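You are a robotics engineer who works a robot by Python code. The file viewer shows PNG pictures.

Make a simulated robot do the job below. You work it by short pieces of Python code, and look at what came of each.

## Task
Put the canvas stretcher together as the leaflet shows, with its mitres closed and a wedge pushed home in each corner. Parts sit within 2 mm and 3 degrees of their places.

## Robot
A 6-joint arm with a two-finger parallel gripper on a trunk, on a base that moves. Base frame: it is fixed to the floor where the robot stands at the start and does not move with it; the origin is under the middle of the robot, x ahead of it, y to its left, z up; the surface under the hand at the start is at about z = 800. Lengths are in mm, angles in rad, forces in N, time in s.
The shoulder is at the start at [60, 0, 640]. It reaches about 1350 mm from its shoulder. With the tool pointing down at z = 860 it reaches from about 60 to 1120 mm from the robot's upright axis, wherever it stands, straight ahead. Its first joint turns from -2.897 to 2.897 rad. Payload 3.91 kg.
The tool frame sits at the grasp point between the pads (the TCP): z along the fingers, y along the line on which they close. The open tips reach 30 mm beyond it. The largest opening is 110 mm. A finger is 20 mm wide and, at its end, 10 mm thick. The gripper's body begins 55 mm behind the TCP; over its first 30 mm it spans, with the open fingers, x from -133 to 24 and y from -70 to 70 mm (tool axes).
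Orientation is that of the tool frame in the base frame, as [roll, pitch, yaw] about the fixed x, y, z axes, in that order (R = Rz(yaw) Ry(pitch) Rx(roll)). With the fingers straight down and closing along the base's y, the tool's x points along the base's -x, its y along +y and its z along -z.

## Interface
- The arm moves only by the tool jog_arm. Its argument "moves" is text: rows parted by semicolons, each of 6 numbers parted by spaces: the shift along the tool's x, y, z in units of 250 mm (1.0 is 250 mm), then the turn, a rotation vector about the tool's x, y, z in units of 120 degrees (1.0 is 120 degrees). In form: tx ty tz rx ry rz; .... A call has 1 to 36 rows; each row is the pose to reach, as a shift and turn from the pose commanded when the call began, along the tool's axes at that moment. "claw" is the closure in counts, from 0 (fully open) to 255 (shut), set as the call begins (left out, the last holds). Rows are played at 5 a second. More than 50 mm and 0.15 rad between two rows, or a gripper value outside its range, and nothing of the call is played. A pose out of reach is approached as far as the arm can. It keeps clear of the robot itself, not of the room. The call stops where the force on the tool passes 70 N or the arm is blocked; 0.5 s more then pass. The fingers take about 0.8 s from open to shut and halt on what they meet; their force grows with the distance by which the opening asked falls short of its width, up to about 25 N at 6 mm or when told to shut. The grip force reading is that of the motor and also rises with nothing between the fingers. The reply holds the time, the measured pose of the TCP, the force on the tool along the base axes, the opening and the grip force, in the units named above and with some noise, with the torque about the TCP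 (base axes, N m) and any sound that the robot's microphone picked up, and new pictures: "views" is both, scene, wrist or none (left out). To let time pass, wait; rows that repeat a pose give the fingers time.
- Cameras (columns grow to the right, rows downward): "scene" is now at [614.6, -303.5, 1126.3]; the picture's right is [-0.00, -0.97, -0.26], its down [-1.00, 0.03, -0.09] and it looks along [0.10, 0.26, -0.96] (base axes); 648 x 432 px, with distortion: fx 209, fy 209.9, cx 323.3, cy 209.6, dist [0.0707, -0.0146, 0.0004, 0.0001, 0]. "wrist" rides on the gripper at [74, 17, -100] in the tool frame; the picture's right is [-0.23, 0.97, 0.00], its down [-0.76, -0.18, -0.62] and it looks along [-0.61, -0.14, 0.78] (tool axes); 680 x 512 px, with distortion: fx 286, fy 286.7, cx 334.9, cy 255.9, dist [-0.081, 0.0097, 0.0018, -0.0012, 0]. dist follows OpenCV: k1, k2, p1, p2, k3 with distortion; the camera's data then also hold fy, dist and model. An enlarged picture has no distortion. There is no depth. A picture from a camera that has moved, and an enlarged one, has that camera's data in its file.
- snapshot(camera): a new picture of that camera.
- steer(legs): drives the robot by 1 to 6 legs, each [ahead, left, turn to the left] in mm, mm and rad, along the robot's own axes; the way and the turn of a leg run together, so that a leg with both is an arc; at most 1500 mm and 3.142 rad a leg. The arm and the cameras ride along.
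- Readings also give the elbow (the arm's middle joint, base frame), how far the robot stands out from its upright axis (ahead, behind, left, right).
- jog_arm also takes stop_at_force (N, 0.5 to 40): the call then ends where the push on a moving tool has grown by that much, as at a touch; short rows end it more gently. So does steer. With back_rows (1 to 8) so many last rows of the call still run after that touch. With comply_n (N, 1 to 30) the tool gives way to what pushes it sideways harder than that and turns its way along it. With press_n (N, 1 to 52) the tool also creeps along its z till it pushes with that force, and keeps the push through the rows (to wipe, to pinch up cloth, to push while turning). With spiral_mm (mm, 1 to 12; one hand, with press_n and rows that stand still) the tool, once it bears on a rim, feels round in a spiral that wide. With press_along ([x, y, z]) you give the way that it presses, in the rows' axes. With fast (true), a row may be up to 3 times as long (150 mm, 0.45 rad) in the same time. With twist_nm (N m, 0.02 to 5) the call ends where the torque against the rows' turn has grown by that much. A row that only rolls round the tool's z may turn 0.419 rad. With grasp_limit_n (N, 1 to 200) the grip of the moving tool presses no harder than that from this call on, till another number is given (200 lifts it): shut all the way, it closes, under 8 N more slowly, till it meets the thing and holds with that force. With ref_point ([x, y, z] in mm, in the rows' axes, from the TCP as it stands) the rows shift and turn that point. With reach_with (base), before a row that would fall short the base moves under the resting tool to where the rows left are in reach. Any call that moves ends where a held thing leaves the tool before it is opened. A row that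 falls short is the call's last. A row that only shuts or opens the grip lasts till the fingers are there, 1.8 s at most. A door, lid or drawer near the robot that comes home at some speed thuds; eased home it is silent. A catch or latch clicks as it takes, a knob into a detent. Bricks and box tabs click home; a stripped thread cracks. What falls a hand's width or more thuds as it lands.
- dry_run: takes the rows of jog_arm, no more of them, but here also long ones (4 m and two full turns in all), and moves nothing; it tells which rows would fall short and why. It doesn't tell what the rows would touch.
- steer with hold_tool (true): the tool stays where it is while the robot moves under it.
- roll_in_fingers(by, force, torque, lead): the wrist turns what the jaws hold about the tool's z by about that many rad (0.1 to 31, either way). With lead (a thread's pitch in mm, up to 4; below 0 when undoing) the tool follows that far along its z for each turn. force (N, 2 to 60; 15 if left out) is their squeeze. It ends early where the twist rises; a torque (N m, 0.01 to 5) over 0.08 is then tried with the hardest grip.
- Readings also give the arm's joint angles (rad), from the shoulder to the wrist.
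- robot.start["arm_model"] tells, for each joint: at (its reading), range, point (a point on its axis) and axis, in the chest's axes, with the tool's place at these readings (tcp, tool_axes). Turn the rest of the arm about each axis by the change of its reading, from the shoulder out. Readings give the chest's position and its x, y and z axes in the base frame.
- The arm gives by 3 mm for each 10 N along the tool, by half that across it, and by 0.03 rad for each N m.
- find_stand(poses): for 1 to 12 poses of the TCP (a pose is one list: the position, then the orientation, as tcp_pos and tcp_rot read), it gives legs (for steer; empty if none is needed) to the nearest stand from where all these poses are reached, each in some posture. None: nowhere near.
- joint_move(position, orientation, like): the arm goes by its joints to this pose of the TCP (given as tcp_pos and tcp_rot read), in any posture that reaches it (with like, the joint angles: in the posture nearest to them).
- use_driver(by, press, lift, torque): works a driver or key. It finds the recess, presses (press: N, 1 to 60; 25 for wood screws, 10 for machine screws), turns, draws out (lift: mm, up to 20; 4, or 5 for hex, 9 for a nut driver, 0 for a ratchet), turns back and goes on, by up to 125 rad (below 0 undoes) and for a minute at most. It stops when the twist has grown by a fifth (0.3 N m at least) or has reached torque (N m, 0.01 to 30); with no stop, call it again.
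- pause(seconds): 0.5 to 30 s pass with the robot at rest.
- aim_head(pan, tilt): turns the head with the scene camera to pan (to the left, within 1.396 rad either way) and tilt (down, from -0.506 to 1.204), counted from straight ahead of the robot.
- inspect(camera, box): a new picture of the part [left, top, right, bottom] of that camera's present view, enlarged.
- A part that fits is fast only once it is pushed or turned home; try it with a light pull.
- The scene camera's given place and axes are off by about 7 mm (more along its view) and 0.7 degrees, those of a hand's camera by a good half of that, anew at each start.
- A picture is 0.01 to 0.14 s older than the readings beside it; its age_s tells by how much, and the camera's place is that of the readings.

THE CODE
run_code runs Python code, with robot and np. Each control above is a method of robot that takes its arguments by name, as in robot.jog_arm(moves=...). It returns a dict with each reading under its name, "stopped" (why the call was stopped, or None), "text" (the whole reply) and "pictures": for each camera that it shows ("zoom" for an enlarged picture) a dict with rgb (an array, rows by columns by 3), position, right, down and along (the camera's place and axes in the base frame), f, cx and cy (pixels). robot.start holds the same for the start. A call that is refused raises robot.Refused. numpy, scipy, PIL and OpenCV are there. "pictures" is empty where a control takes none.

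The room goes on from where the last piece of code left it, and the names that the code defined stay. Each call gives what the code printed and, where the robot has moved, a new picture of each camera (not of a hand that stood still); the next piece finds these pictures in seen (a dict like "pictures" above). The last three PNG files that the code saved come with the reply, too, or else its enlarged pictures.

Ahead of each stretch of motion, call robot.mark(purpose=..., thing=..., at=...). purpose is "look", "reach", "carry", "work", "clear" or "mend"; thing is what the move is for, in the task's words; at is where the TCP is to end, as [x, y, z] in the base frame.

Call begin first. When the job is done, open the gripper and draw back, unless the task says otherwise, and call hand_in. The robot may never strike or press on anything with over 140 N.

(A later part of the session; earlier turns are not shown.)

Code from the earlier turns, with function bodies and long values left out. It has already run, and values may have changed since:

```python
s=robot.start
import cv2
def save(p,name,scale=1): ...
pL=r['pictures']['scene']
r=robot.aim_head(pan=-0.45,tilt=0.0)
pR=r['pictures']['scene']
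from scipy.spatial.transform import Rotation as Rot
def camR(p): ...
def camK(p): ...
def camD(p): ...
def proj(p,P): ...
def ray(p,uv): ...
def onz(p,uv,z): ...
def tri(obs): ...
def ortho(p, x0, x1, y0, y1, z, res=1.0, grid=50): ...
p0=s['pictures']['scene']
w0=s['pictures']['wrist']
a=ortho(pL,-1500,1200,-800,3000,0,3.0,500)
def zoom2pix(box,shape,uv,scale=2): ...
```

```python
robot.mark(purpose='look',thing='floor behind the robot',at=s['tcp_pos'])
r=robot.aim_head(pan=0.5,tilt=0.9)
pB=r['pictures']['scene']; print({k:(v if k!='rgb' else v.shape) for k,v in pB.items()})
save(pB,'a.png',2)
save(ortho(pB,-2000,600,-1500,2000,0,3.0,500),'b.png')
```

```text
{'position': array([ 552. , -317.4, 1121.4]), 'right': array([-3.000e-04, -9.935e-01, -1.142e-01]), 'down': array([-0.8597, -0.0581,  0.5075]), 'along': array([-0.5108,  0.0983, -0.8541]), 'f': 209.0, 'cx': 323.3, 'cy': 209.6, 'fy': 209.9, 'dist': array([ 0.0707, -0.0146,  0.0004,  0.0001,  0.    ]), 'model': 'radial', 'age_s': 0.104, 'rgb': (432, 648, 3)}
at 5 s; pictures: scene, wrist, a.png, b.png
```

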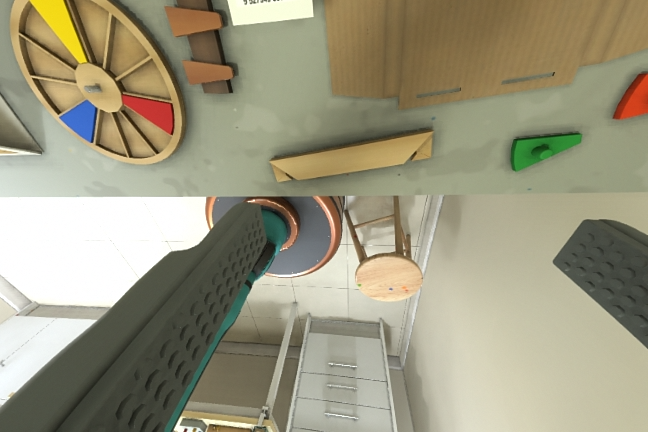

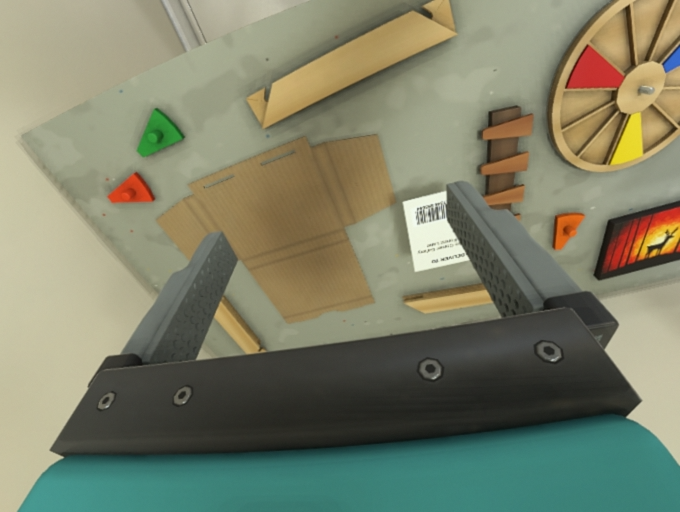

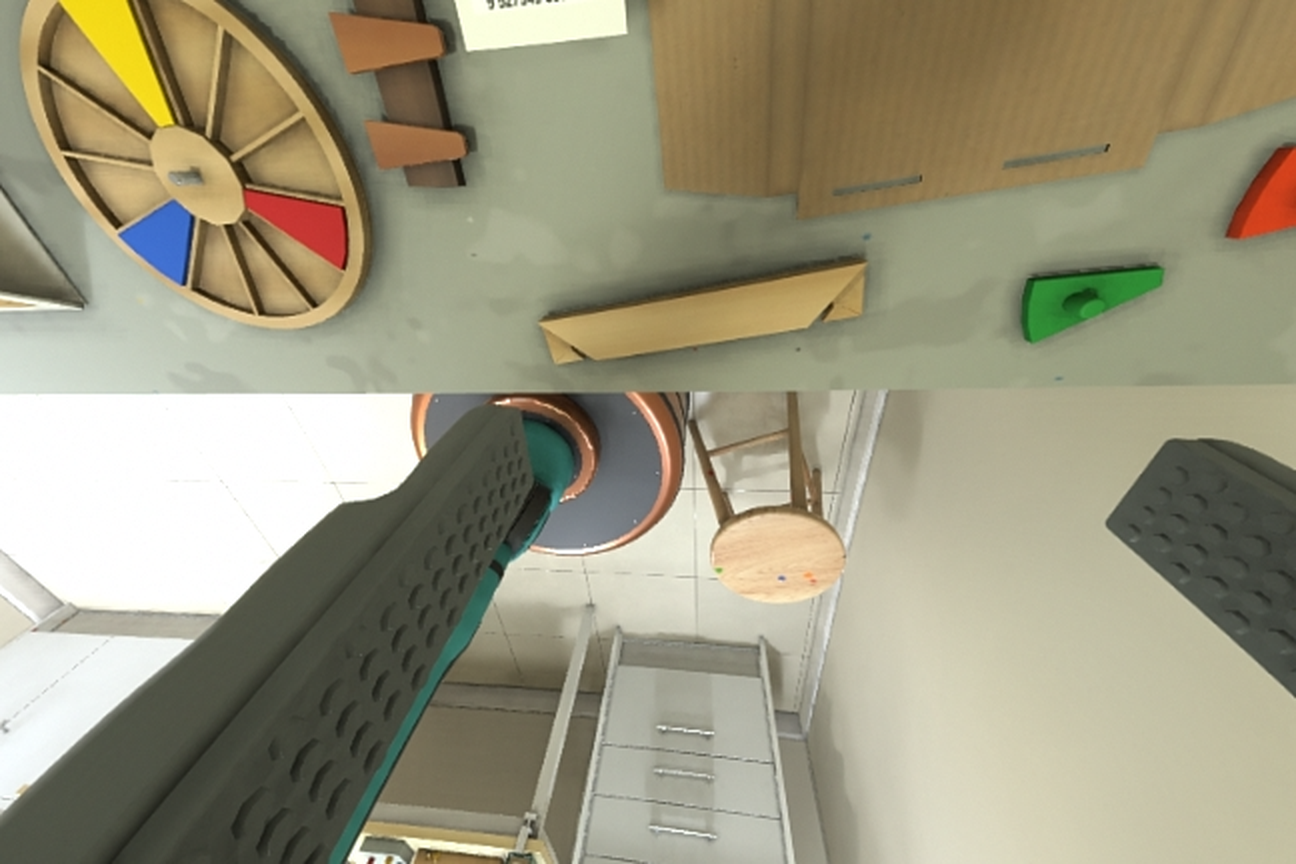

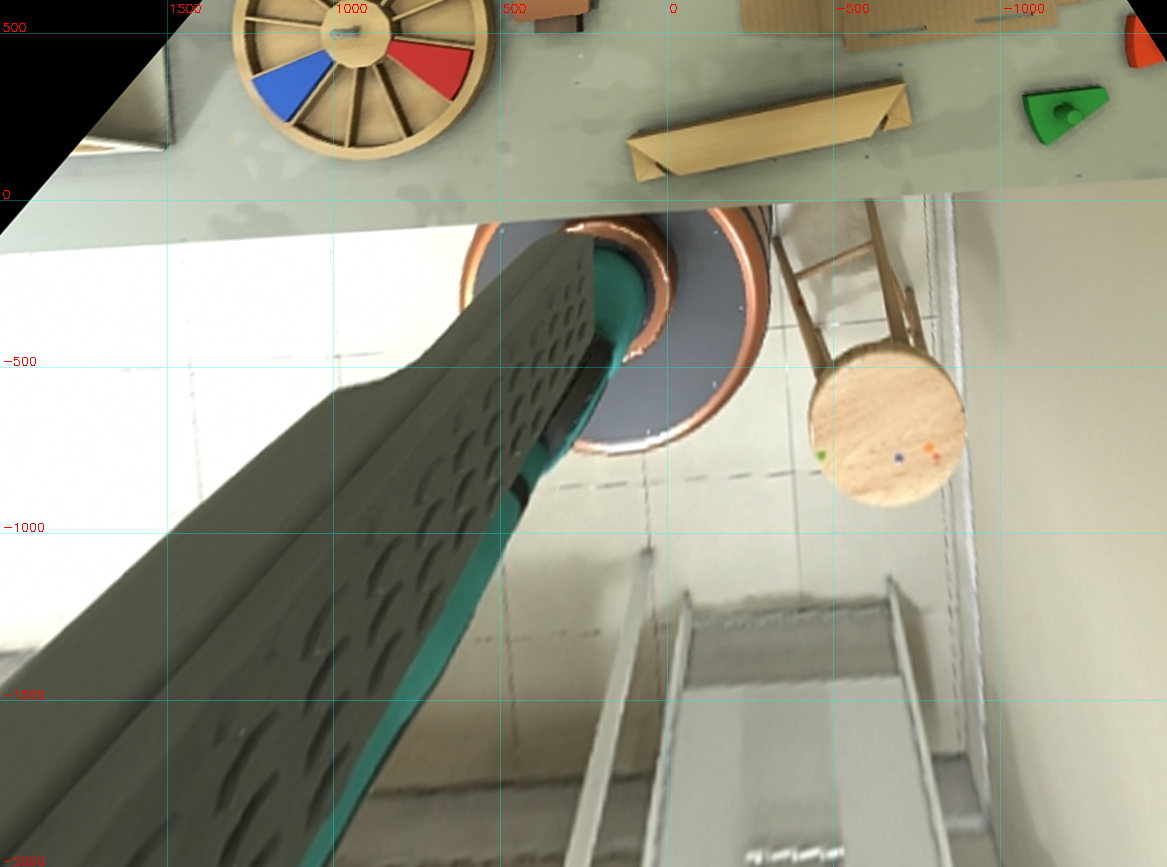

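```python
print(r['text']); print(r['stopped'])
r2=robot.snapshot(camera='scene'); print(r2['text']); print({k:(v if k!='rgb' else v.shape) for k,v in r2['pictures']['scene'].items()})
```

```text
time_s: 4.8
tcp_pos: [495.4, -328.9, 1088.1]
tcp_rot: [3.141, -0.002, 3.142]
wrist_force: [-0.1, 0.1, -0.5]
wrist_torque: [0.02, -0.02, 0.03]
opening: 110.0
grip_force: 0.0
joint angles: [0.648, -0.084, 0.0, 1.628, 0.002, 1.597, -0.648]
elbow: [53.3, 1.6, 1235.6]
robot x, y, heading: [0.4, 2.6, -0.002]
stands out: [605.0, 305.0, 305.0, 398.0]
chest position: [61.5, -0.5, 637.8]
chest axes: [[1.0, 0.0, -0.0023], [0.0, 1.0, 0.001], [0.0023, -0.001, 1.0]]
head pan, tilt: [0.112, 0.534]
cut short: leg 1
None
taken
{'position': array([ 552. , -317.4, 1121.4]), 'right': array([-3.000e-04, -9.935e-01, -1.142e-01]), 'down': array([-0.8597, -0.0581,  0.5075]), 'along': array([-0.5108,  0.0983, -0.8541]), 'f': 209.0, 'cx': 323.3, 'cy': 209.6, 'fy': 209.9, 'dist': array([ 0.0707, -0.0146,  0.0004,  0.0001,  0.    ]), 'model': 'radial', 'age_s': 0.104, 'rgb': (432, 648, 3)}
at 5 s; pictures: none, as the robot has not moved
```

```python
from scipy.spatial.transform import Slerp
ST={'r':r}
def pose(r=None):
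    r=r or ST['r']
    return np.array(r['tcp_pos'],float), Rot.from_euler('xyz',r['tcp_rot']).as_matrix()
def Rz(a): return Rot.from_euler('z',a,degrees=True).as_matrix()
def Ry(a): return Rot.from_euler('y',a,degrees=True).as_matrix()
def Rx(a): return Rot.from_euler('x',a,degrees=True).as_matrix()
DOWN=np.diag([-1.,1,-1])
def Rd(yaw=0,pitch=0,roll=0):
    # fingers down, head side towards 'yaw' (deg from +x); pitch>0 tips the fingers towards the head side
    return Rz(yaw)@Ry(-pitch)@Rx(roll)@DOWN
def path(wps,step=42.,astep=0.13,start=None,ease=True,blend=0):
    P0,R0=start or pose()
    Ps=[P0]+[np.array(w[0],float) for w in wps]; Rs=[R0]
    for w in wps: Rs.append(Rs[-1] if (len(w)<2 or w[1] is None) else w[1])
    # dense polyline in 'row units'
    dP=[P0]; dR=[R0]; u=[0.]
    for i in range(len(wps)):
        st=wps[i][2] if len(wps[i])>2 else step
        L=np.linalg.norm(Ps[i+1]-Ps[i]); rv=Rot.from_matrix(Rs[i].T@Rs[i+1]).as_rotvec(); A=np.linalg.norm(rv)
        n=max(L/st,A/astep,1e-3); m=max(2,int(n*10))
        for k in range(1,m+1):
            dP.append(Ps[i]+(Ps[i+1]-Ps[i])*k/m); dR.append(Rs[i]@Rot.from_rotvec(rv*k/m).as_matrix()); u.append(u[-1]+n/m)
    u=np.array(u); dP=np.array(dP); U=u[-1]
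    if ease and U>1.5:
        N=int(np.ceil(U+1.6)); v=np.ones(N); v[0]=0.5; v[-1]=0.3; v[-2]=min(v[-2],0.7); t=np.cumsum(v)/v.sum()*U
    else:
        N=max(1,int(np.ceil(U))); t=np.arange(1,N+1)/N*U
    sl=Slerp(u,Rot.from_matrix(np.array(dR)))
    t=np.clip(t,0,U)
    return [(np.array([np.interp(tt,u,dP[:,j]) for j in range(3)]),sl([tt]).as_matrix()[0]) for tt in t]
def rows(pts,start=None):
    P0,R0=start or pose(); out=[]
    for P,R in pts:
        d=R0.T@(P-P0)/250.; rv=Rot.from_matrix(R0.T@R).as_rotvec()/np.radians(120)
        out.append(' '.join('%.5f'%v for v in np.r_[d,rv]))
    return '; '.join(out)
def brief(r):
    R=Rot.from_euler('xyz',r['tcp_rot']).as_matrix(); e=Rot.from_matrix(R@DOWN.T).as_euler('ZYX',degrees=True)
    print('t',r['time_s'],'tcp',r['tcp_pos'],'yaw/pitch/roll %.2f %.2f %.2f'%(e[0],-e[1],e[2]),'F',r['wrist_force'],'T',r['wrist_torque'],'open',r['opening'],'grip',r['grip_force'],'stopped',r['stopped'])
    extra=[l for l in r['text'].split('\n') if l.split(':')[0] not in ('time_s','tcp_pos','tcp_rot','wrist_force','wrist_torque','opening','grip_force','joint angles','elbow','robot x, y, heading','stands out','chest position','chest axes','head pan, tilt')]
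    if extra: print('   ',extra)
def go(wps,hold=0,step=42.,astep=0.13,ease=True,**kw):
    pts=path(wps,step,astep,ease=ease); pts+= [pts[-1]]*hold
    assert len(pts)<=36,len(pts)
    r=robot.jog_arm(moves=rows(pts),**kw); ST['r']=r; brief(r); return r
def dry(wps,**kw):
    pts=path(wps,**kw); print(len(pts),'rows'); print(robot.dry_run(moves=rows(pts))['text'])
def head(pan,tilt):
    r=robot.aim_head(pan=pan,tilt=tilt); ST['r']=r; print(r['head pan, tilt'],[l for l in r['text'].split('\n') if 'short' in l]); return r['pictures']['scene']
print(Rd(0,35).round(2))
dry([((260,380,1085),Rd(0,35))])
```

```text
[[-0.82  0.    0.57]
 [ 0.    1.    0.  ]
 [-0.57  0.   -0.82]]
20 rows
every row is in reach
at 5 s; pictures: scene, wrist
```

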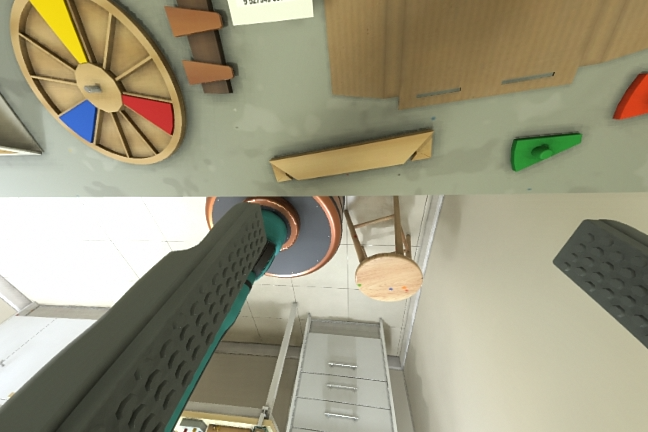

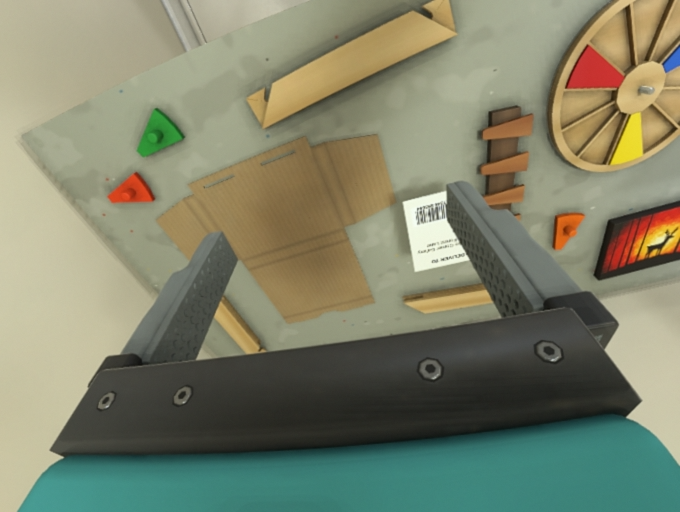

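```python
robot.mark(purpose='look',thing='leaflet',at=[230,400,1085])
head(0.0,-0.35)
r=go([((230,400,1085),Rd(0,35))],views='both')
print(r['text'])
for c,p in r['pictures'].items(): print(c,{k:(v if k!='rgb' else v.shape) for k,v in p.items()})
```

```text
[-0.002, -0.351] []
t 11.4 tcp [231.4, 402.7, 1085.1] yaw/pitch/roll -0.09 35.07 0.15 F [0.6, -0.3, 0.0] T [-0.01, -0.01, 0.04] open 110.0 grip 0.1 stopped None
    ["joints allow a turn about the tool's z of: [1.396, -4.363]"]
time_s: 11.4
tcp_pos: [231.4, 402.7, 1085.1]
tcp_rot: [3.139, 0.612, 3.14]
wrist_force: [0.6, -0.3, 0.0]
wrist_torque: [-0.01, -0.01, 0.04]
opening: 110.0
grip_force: 0.1
joint angles: [-1.442, -0.321, 0.0, 1.909, -0.609, 1.482, 1.477]
elbow: [39.9, -143.4, 1218.9]
joints allow a turn about the tool's z of: [1.396, -4.363]
robot x, y, heading: [0.4, 2.6, -0.002]
stands out: [321.0, 305.0, 472.0, 305.0]
chest position: [59.5, 0.4, 639.2]
chest axes: [[1.0, 0.0, -0.0011], [0.0, 1.0, -0.0005], [0.0011, 0.0005, 1.0]]
head pan, tilt: [-0.002, -0.351]
scene {'position': array([ 320.9,  401.3, 1204.9]), 'right': array([-1.9e-03, -1.0e+00,  7.0e-04]), 'down': array([-5.710e-01,  5.000e-04, -8.209e-01]), 'along': array([ 0.8209, -0.002 , -0.571 ]), 'f': 209.0, 'cx': 323.3, 'cy': 209.6, 'fy': 209.9, 'dist': array([ 0.0707, -0.0146,  0.0004,  0.0001,  0.    ]), 'model': 'radial', 'age_s': 0.084, 'rgb': (432, 648, 3)}
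wrist {'position': array([ 113. ,  418.8, 1123.7]), 'right': array([0.1876, 0.9736, 0.1301]), 'down': array([ 0.2657, -0.1778,  0.9475]), 'along': array([ 0.9456, -0.1431, -0.2921]), 'f': 286.0, 'cx': 334.9, 'cy': 255.9, 'fy': 286.7, 'dist': array([-0.081 ,  0.0097,  0.0018, -0.0012,  0.    ]), 'model': 'radial', 'age_s': 0.096, 'rgb': (512, 680, 3)}
at 11 s; pictures: scene, wrist
```

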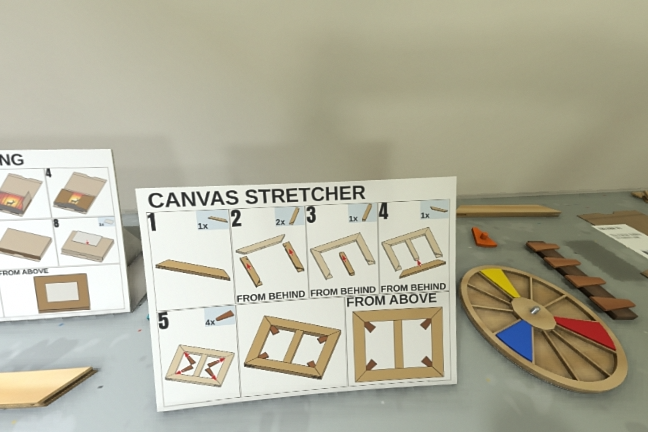

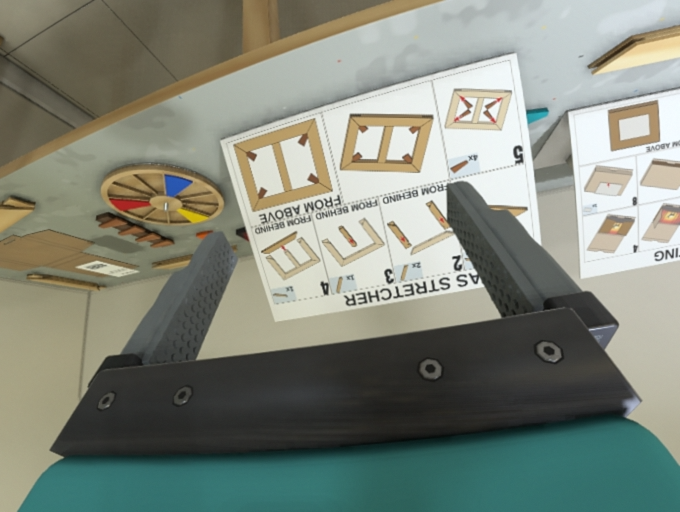

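```python
pF=r['pictures']['scene']; wF=r['pictures']['wrist']
def zoom(cam,box,name=None,scale=2):
    z=robot.inspect(camera=cam,box=[int(b) for b in box])['pictures']['zoom']
    if name: save(z,name,scale)
    return z
zoom('scene',[140,195,310,308],'a.png')
zoom('scene',[295,192,465,305],'b.png')
zoom('scene',[145,295,315,408],'c.png')
```

```text
at 11 s; pictures: a.png, b.png, c.png
```

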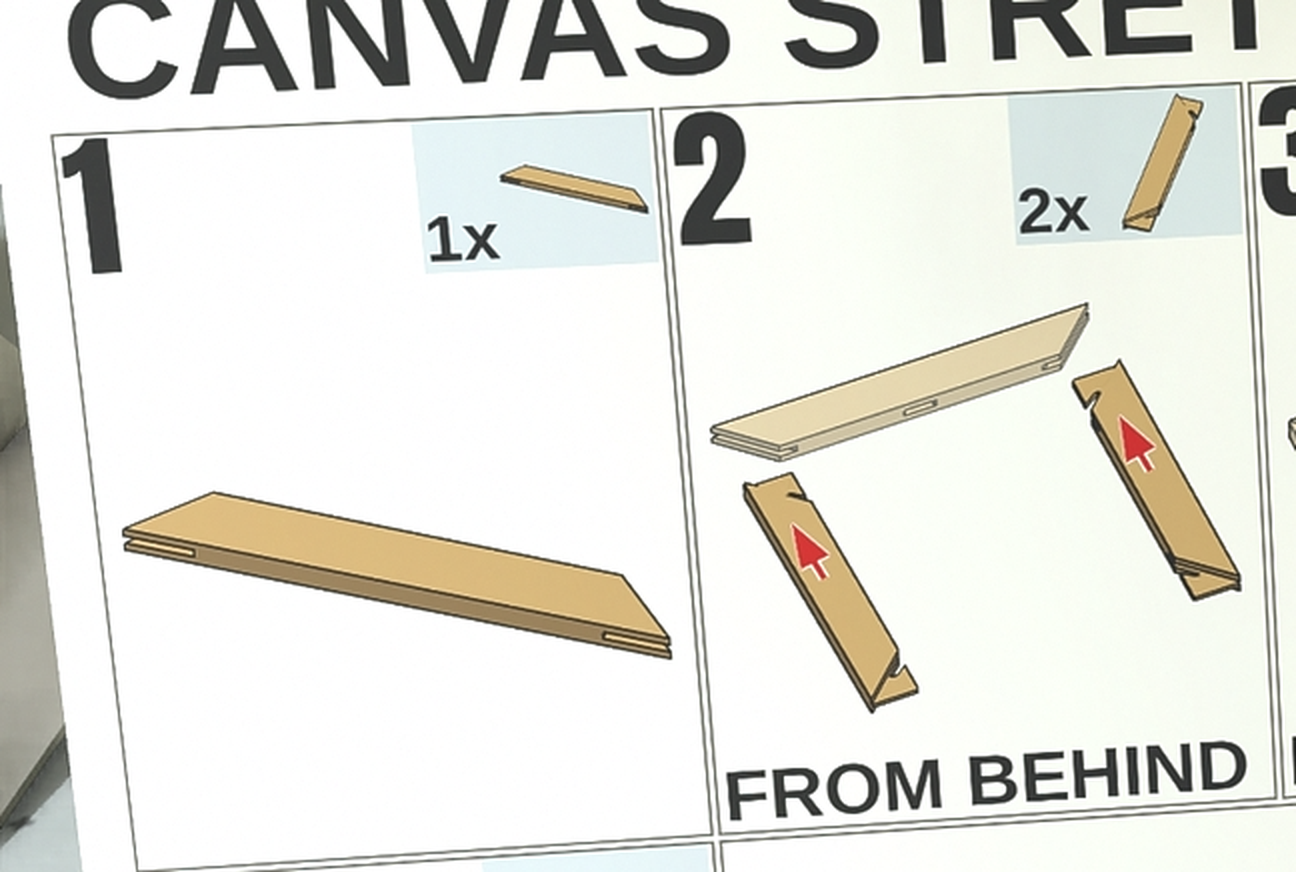

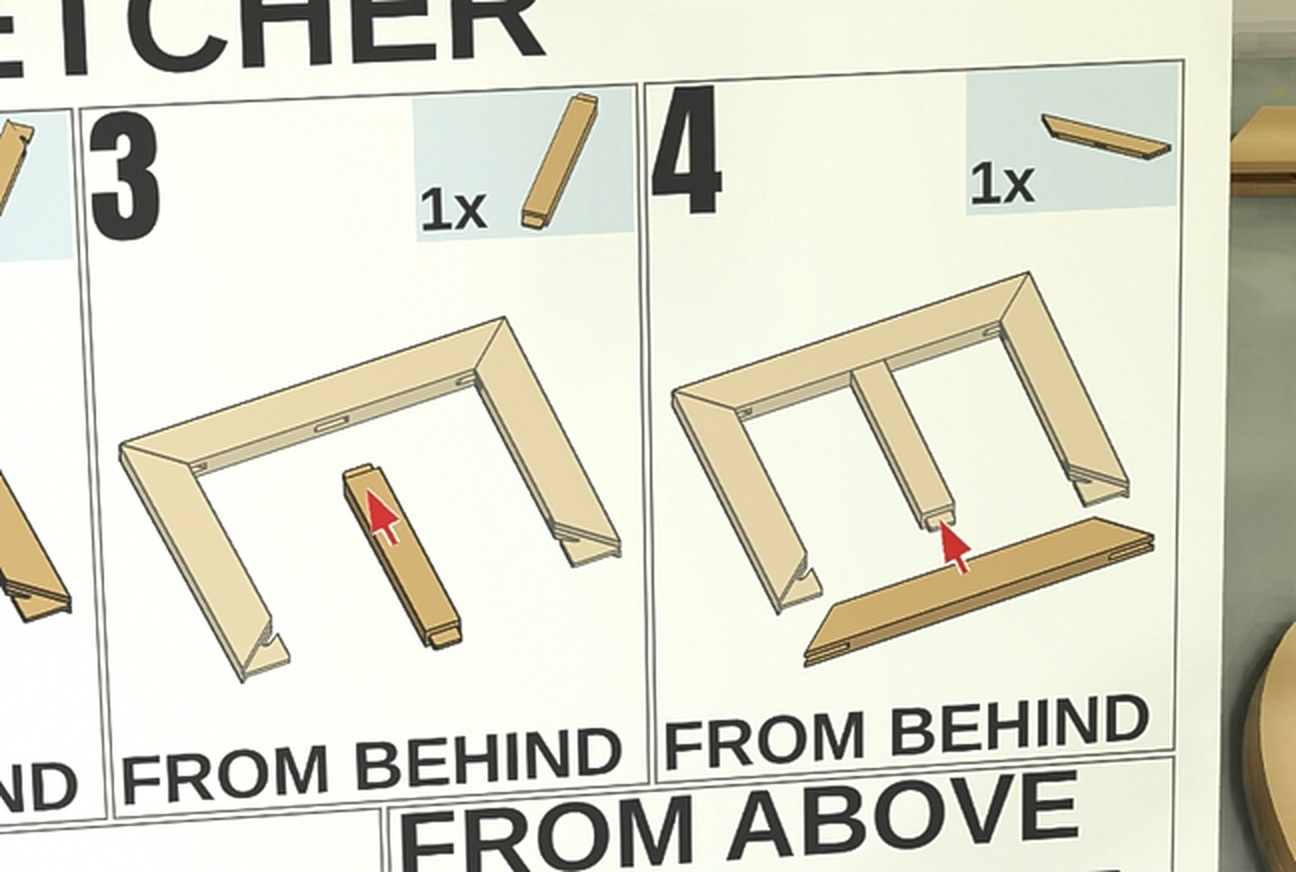

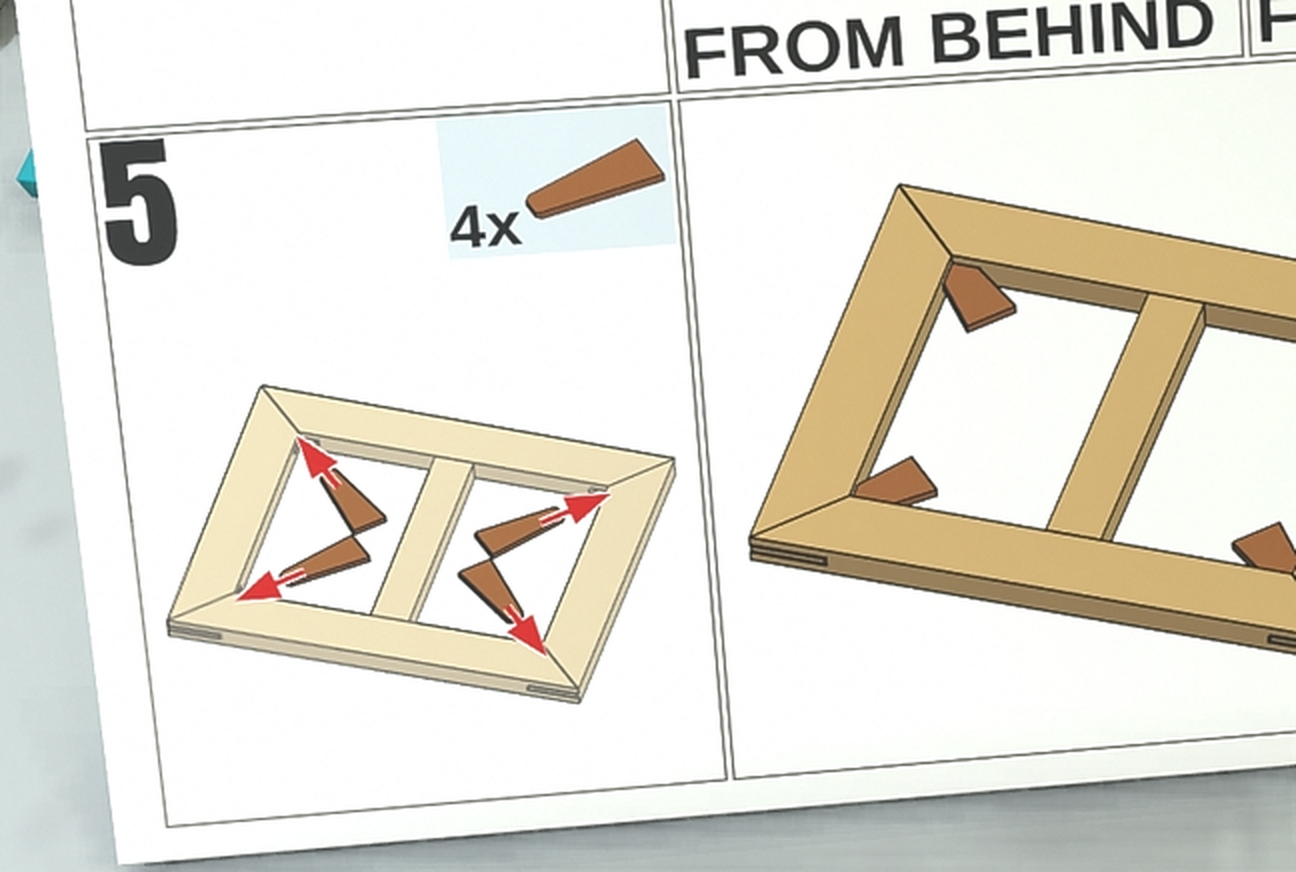

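```python
zoom('scene',[330,295,465,390],'a.png')
zoom('scene',[235,305,350,385],'b.png')
zoom('scene',[150,320,250,395],'c.png')
```

```text
at 11 s; pictures: a.png, b.png, c.png
```

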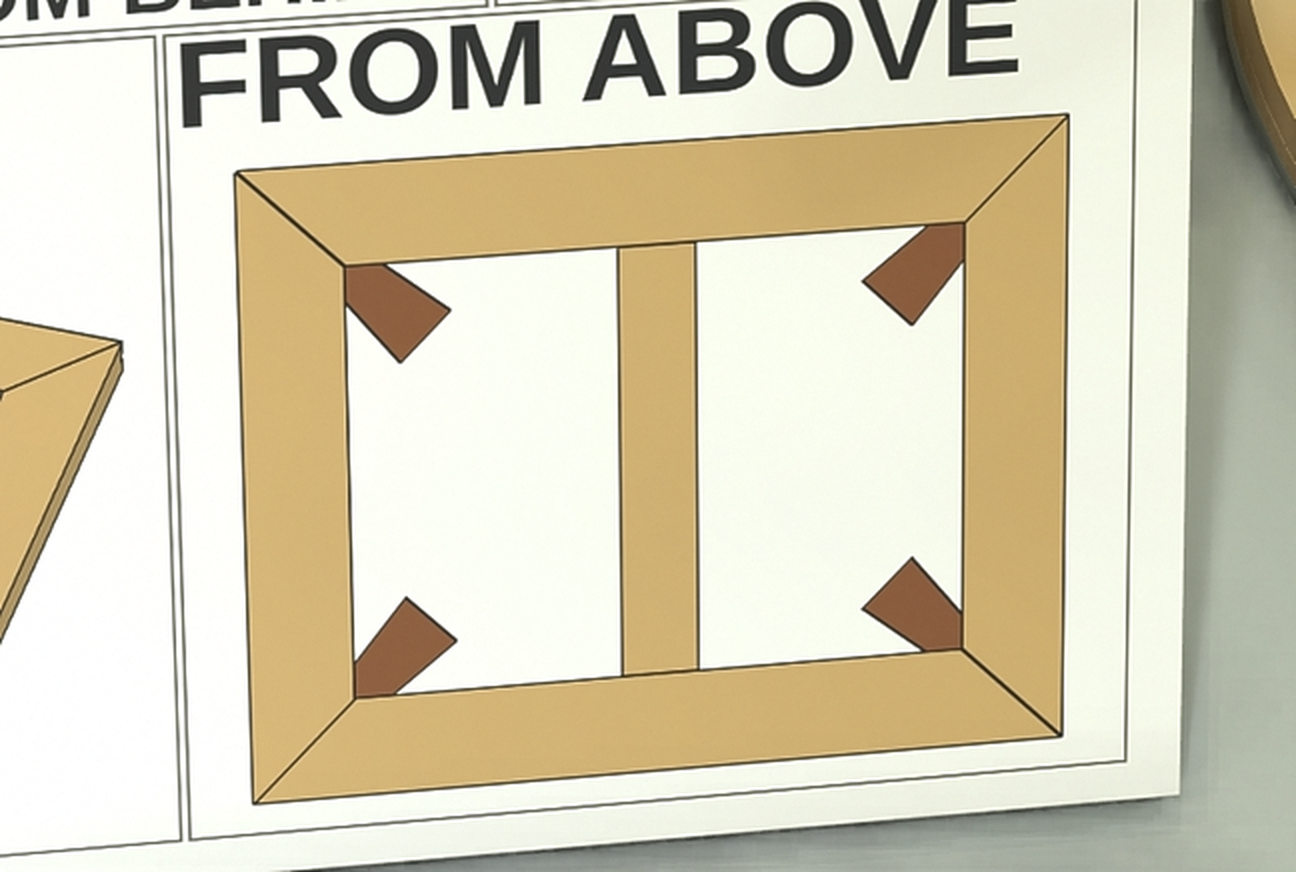

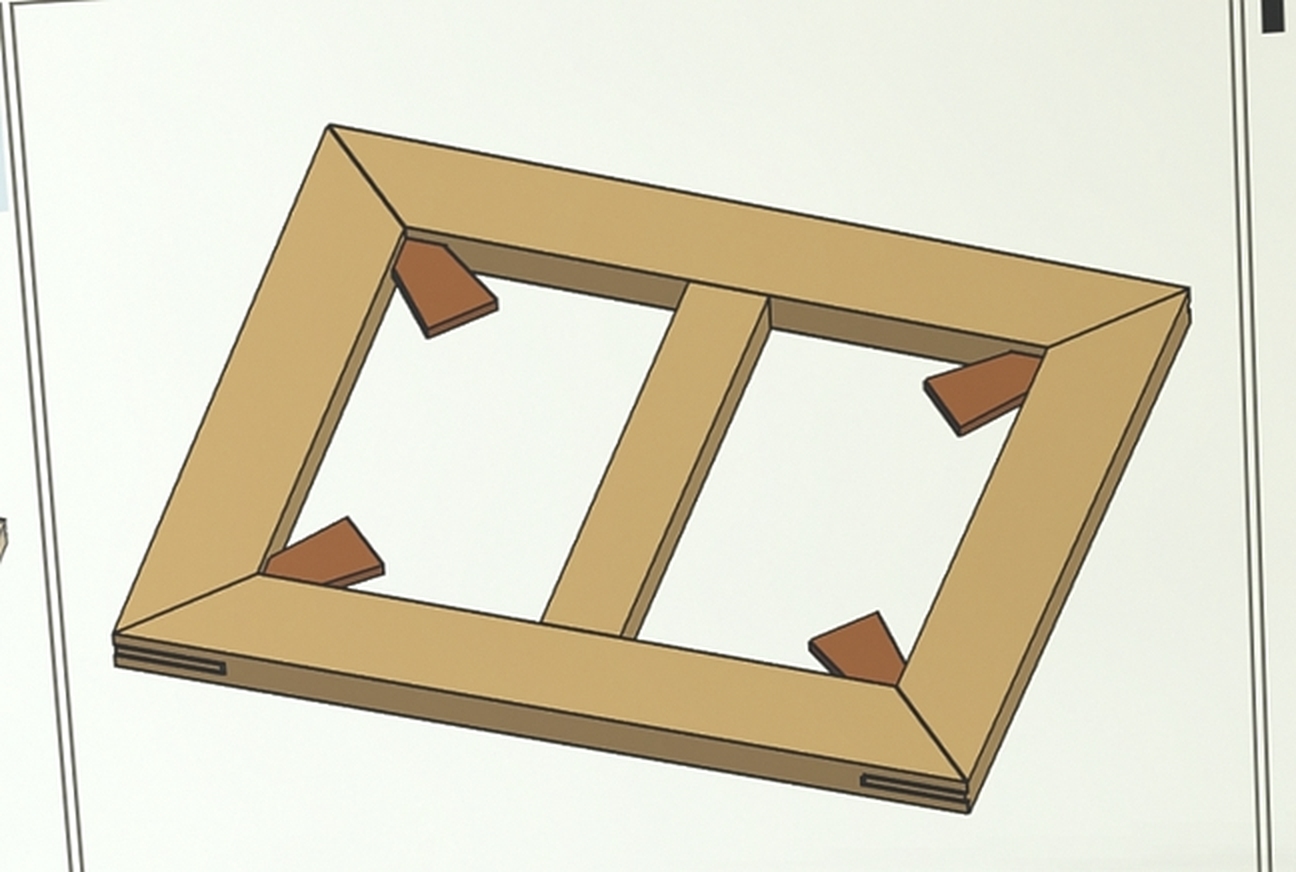

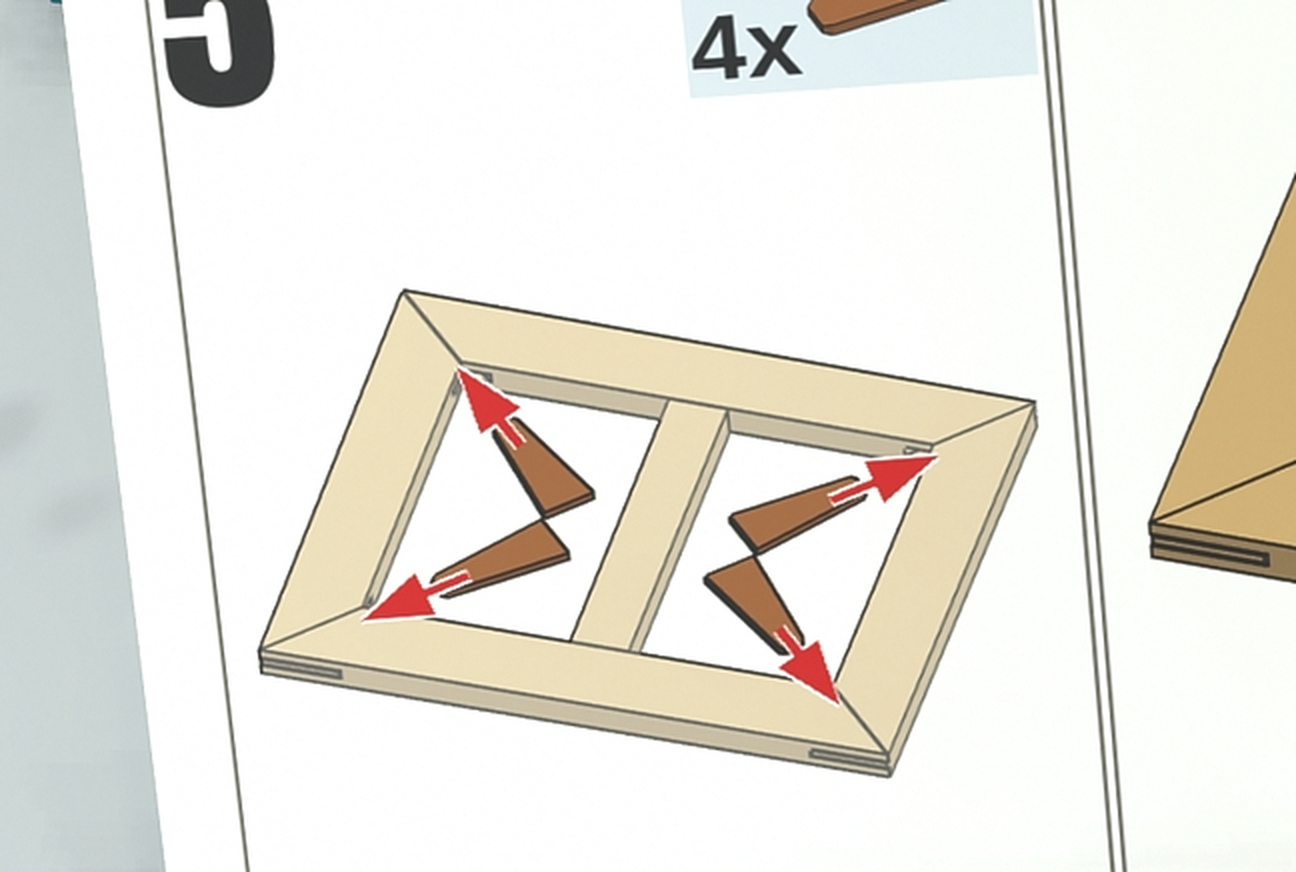

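```python
robot.mark(purpose='look',thing='long bar',at=[230,400,1085])
pG=head(0.75,0.0)
save(pG,'a.png',2)
save(ortho(pG,250,1000,100,1450,800,1.0,100),'b.png')
```

```text
[0.749, 0.0] []
at 13 s; pictures: scene, wrist, a.png, b.png
```

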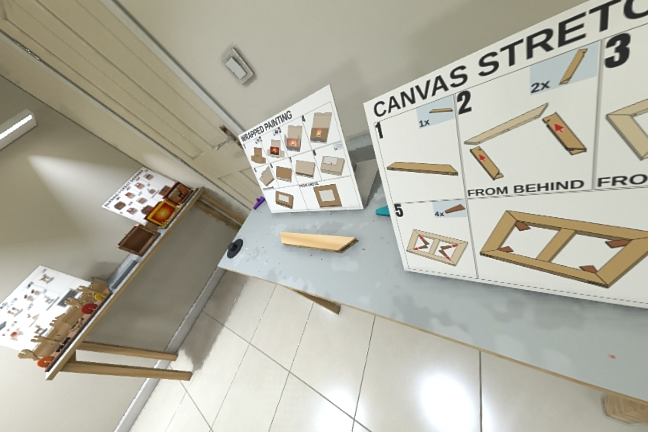

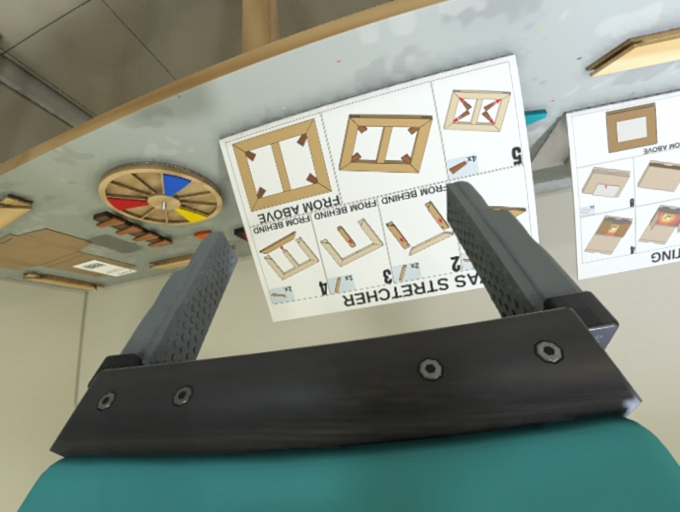

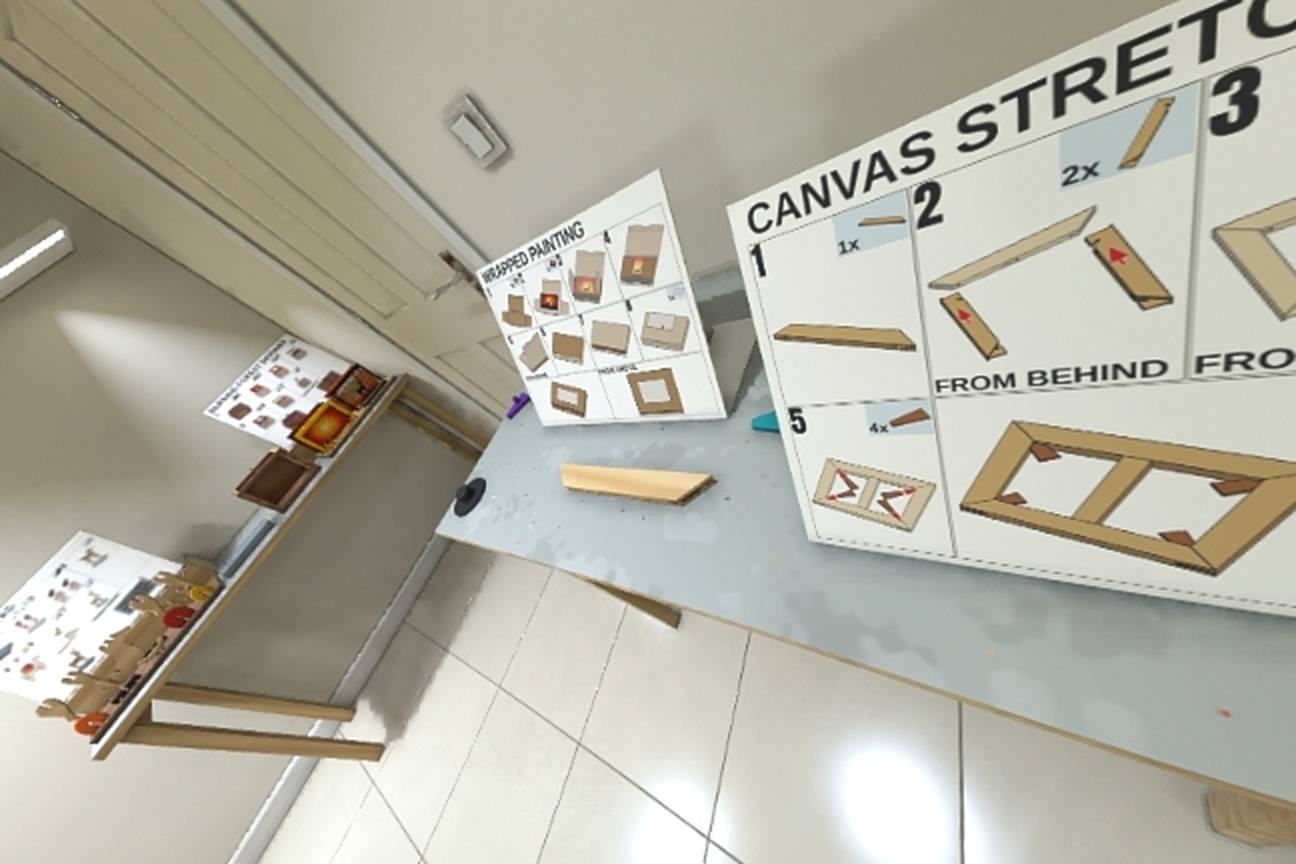

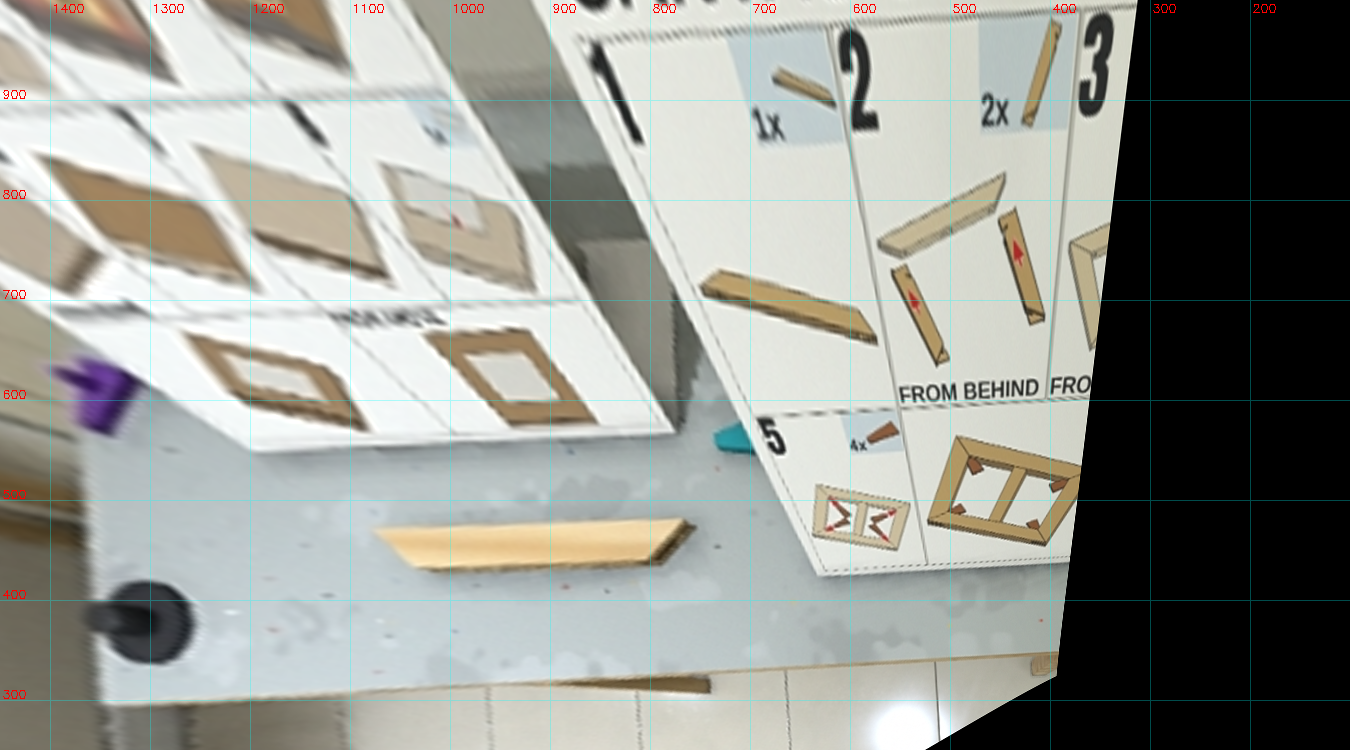

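```python
import time, pickle
t0=time.time()
z1=zoom('scene',[268,195,376,267],'a.png')
print(time.time()-t0,{k:(v if k!='rgb' else v.shape) for k,v in z1.items()})
z2=zoom('wrist',[60,205,190,300],'b.png')
print({k:(v if k!='rgb' else v.shape) for k,v in z2.items()})
z3=zoom('wrist',[560,15,680,125],'c.png')
print(ST['r']['tcp_pos'],ST['r']['time_s'])
```

```text
1.545283555984497 {'position': array([ 287.7,  468.5, 1196. ]), 'right': array([ 0.3927, -0.7313, -0.5577]), 'down': array([-0.8191, -0.0023, -0.5737]), 'along': array([ 0.4183,  0.682 , -0.5999]), 'f': 1259.6, 'cx': 331.6, 'cy': 90.4, 'age_s': 0.081, 'rgb': (436, 648, 3)}
{'position': array([ 114.5,  417.7, 1124.8]), 'right': array([0.1843, 0.9741, 0.1314]), 'down': array([ 0.2669, -0.1782,  0.947 ]), 'along': array([ 0.9459, -0.1396, -0.2928]), 'f': 1300.7, 'cx': 1351.8, 'cy': 276.3, 'age_s': 0.094, 'rgb': (513, 680, 3)}
[231.5, 402.7, 1085.2] 12.9
at 13 s; pictures: a.png, b.png, c.png
```

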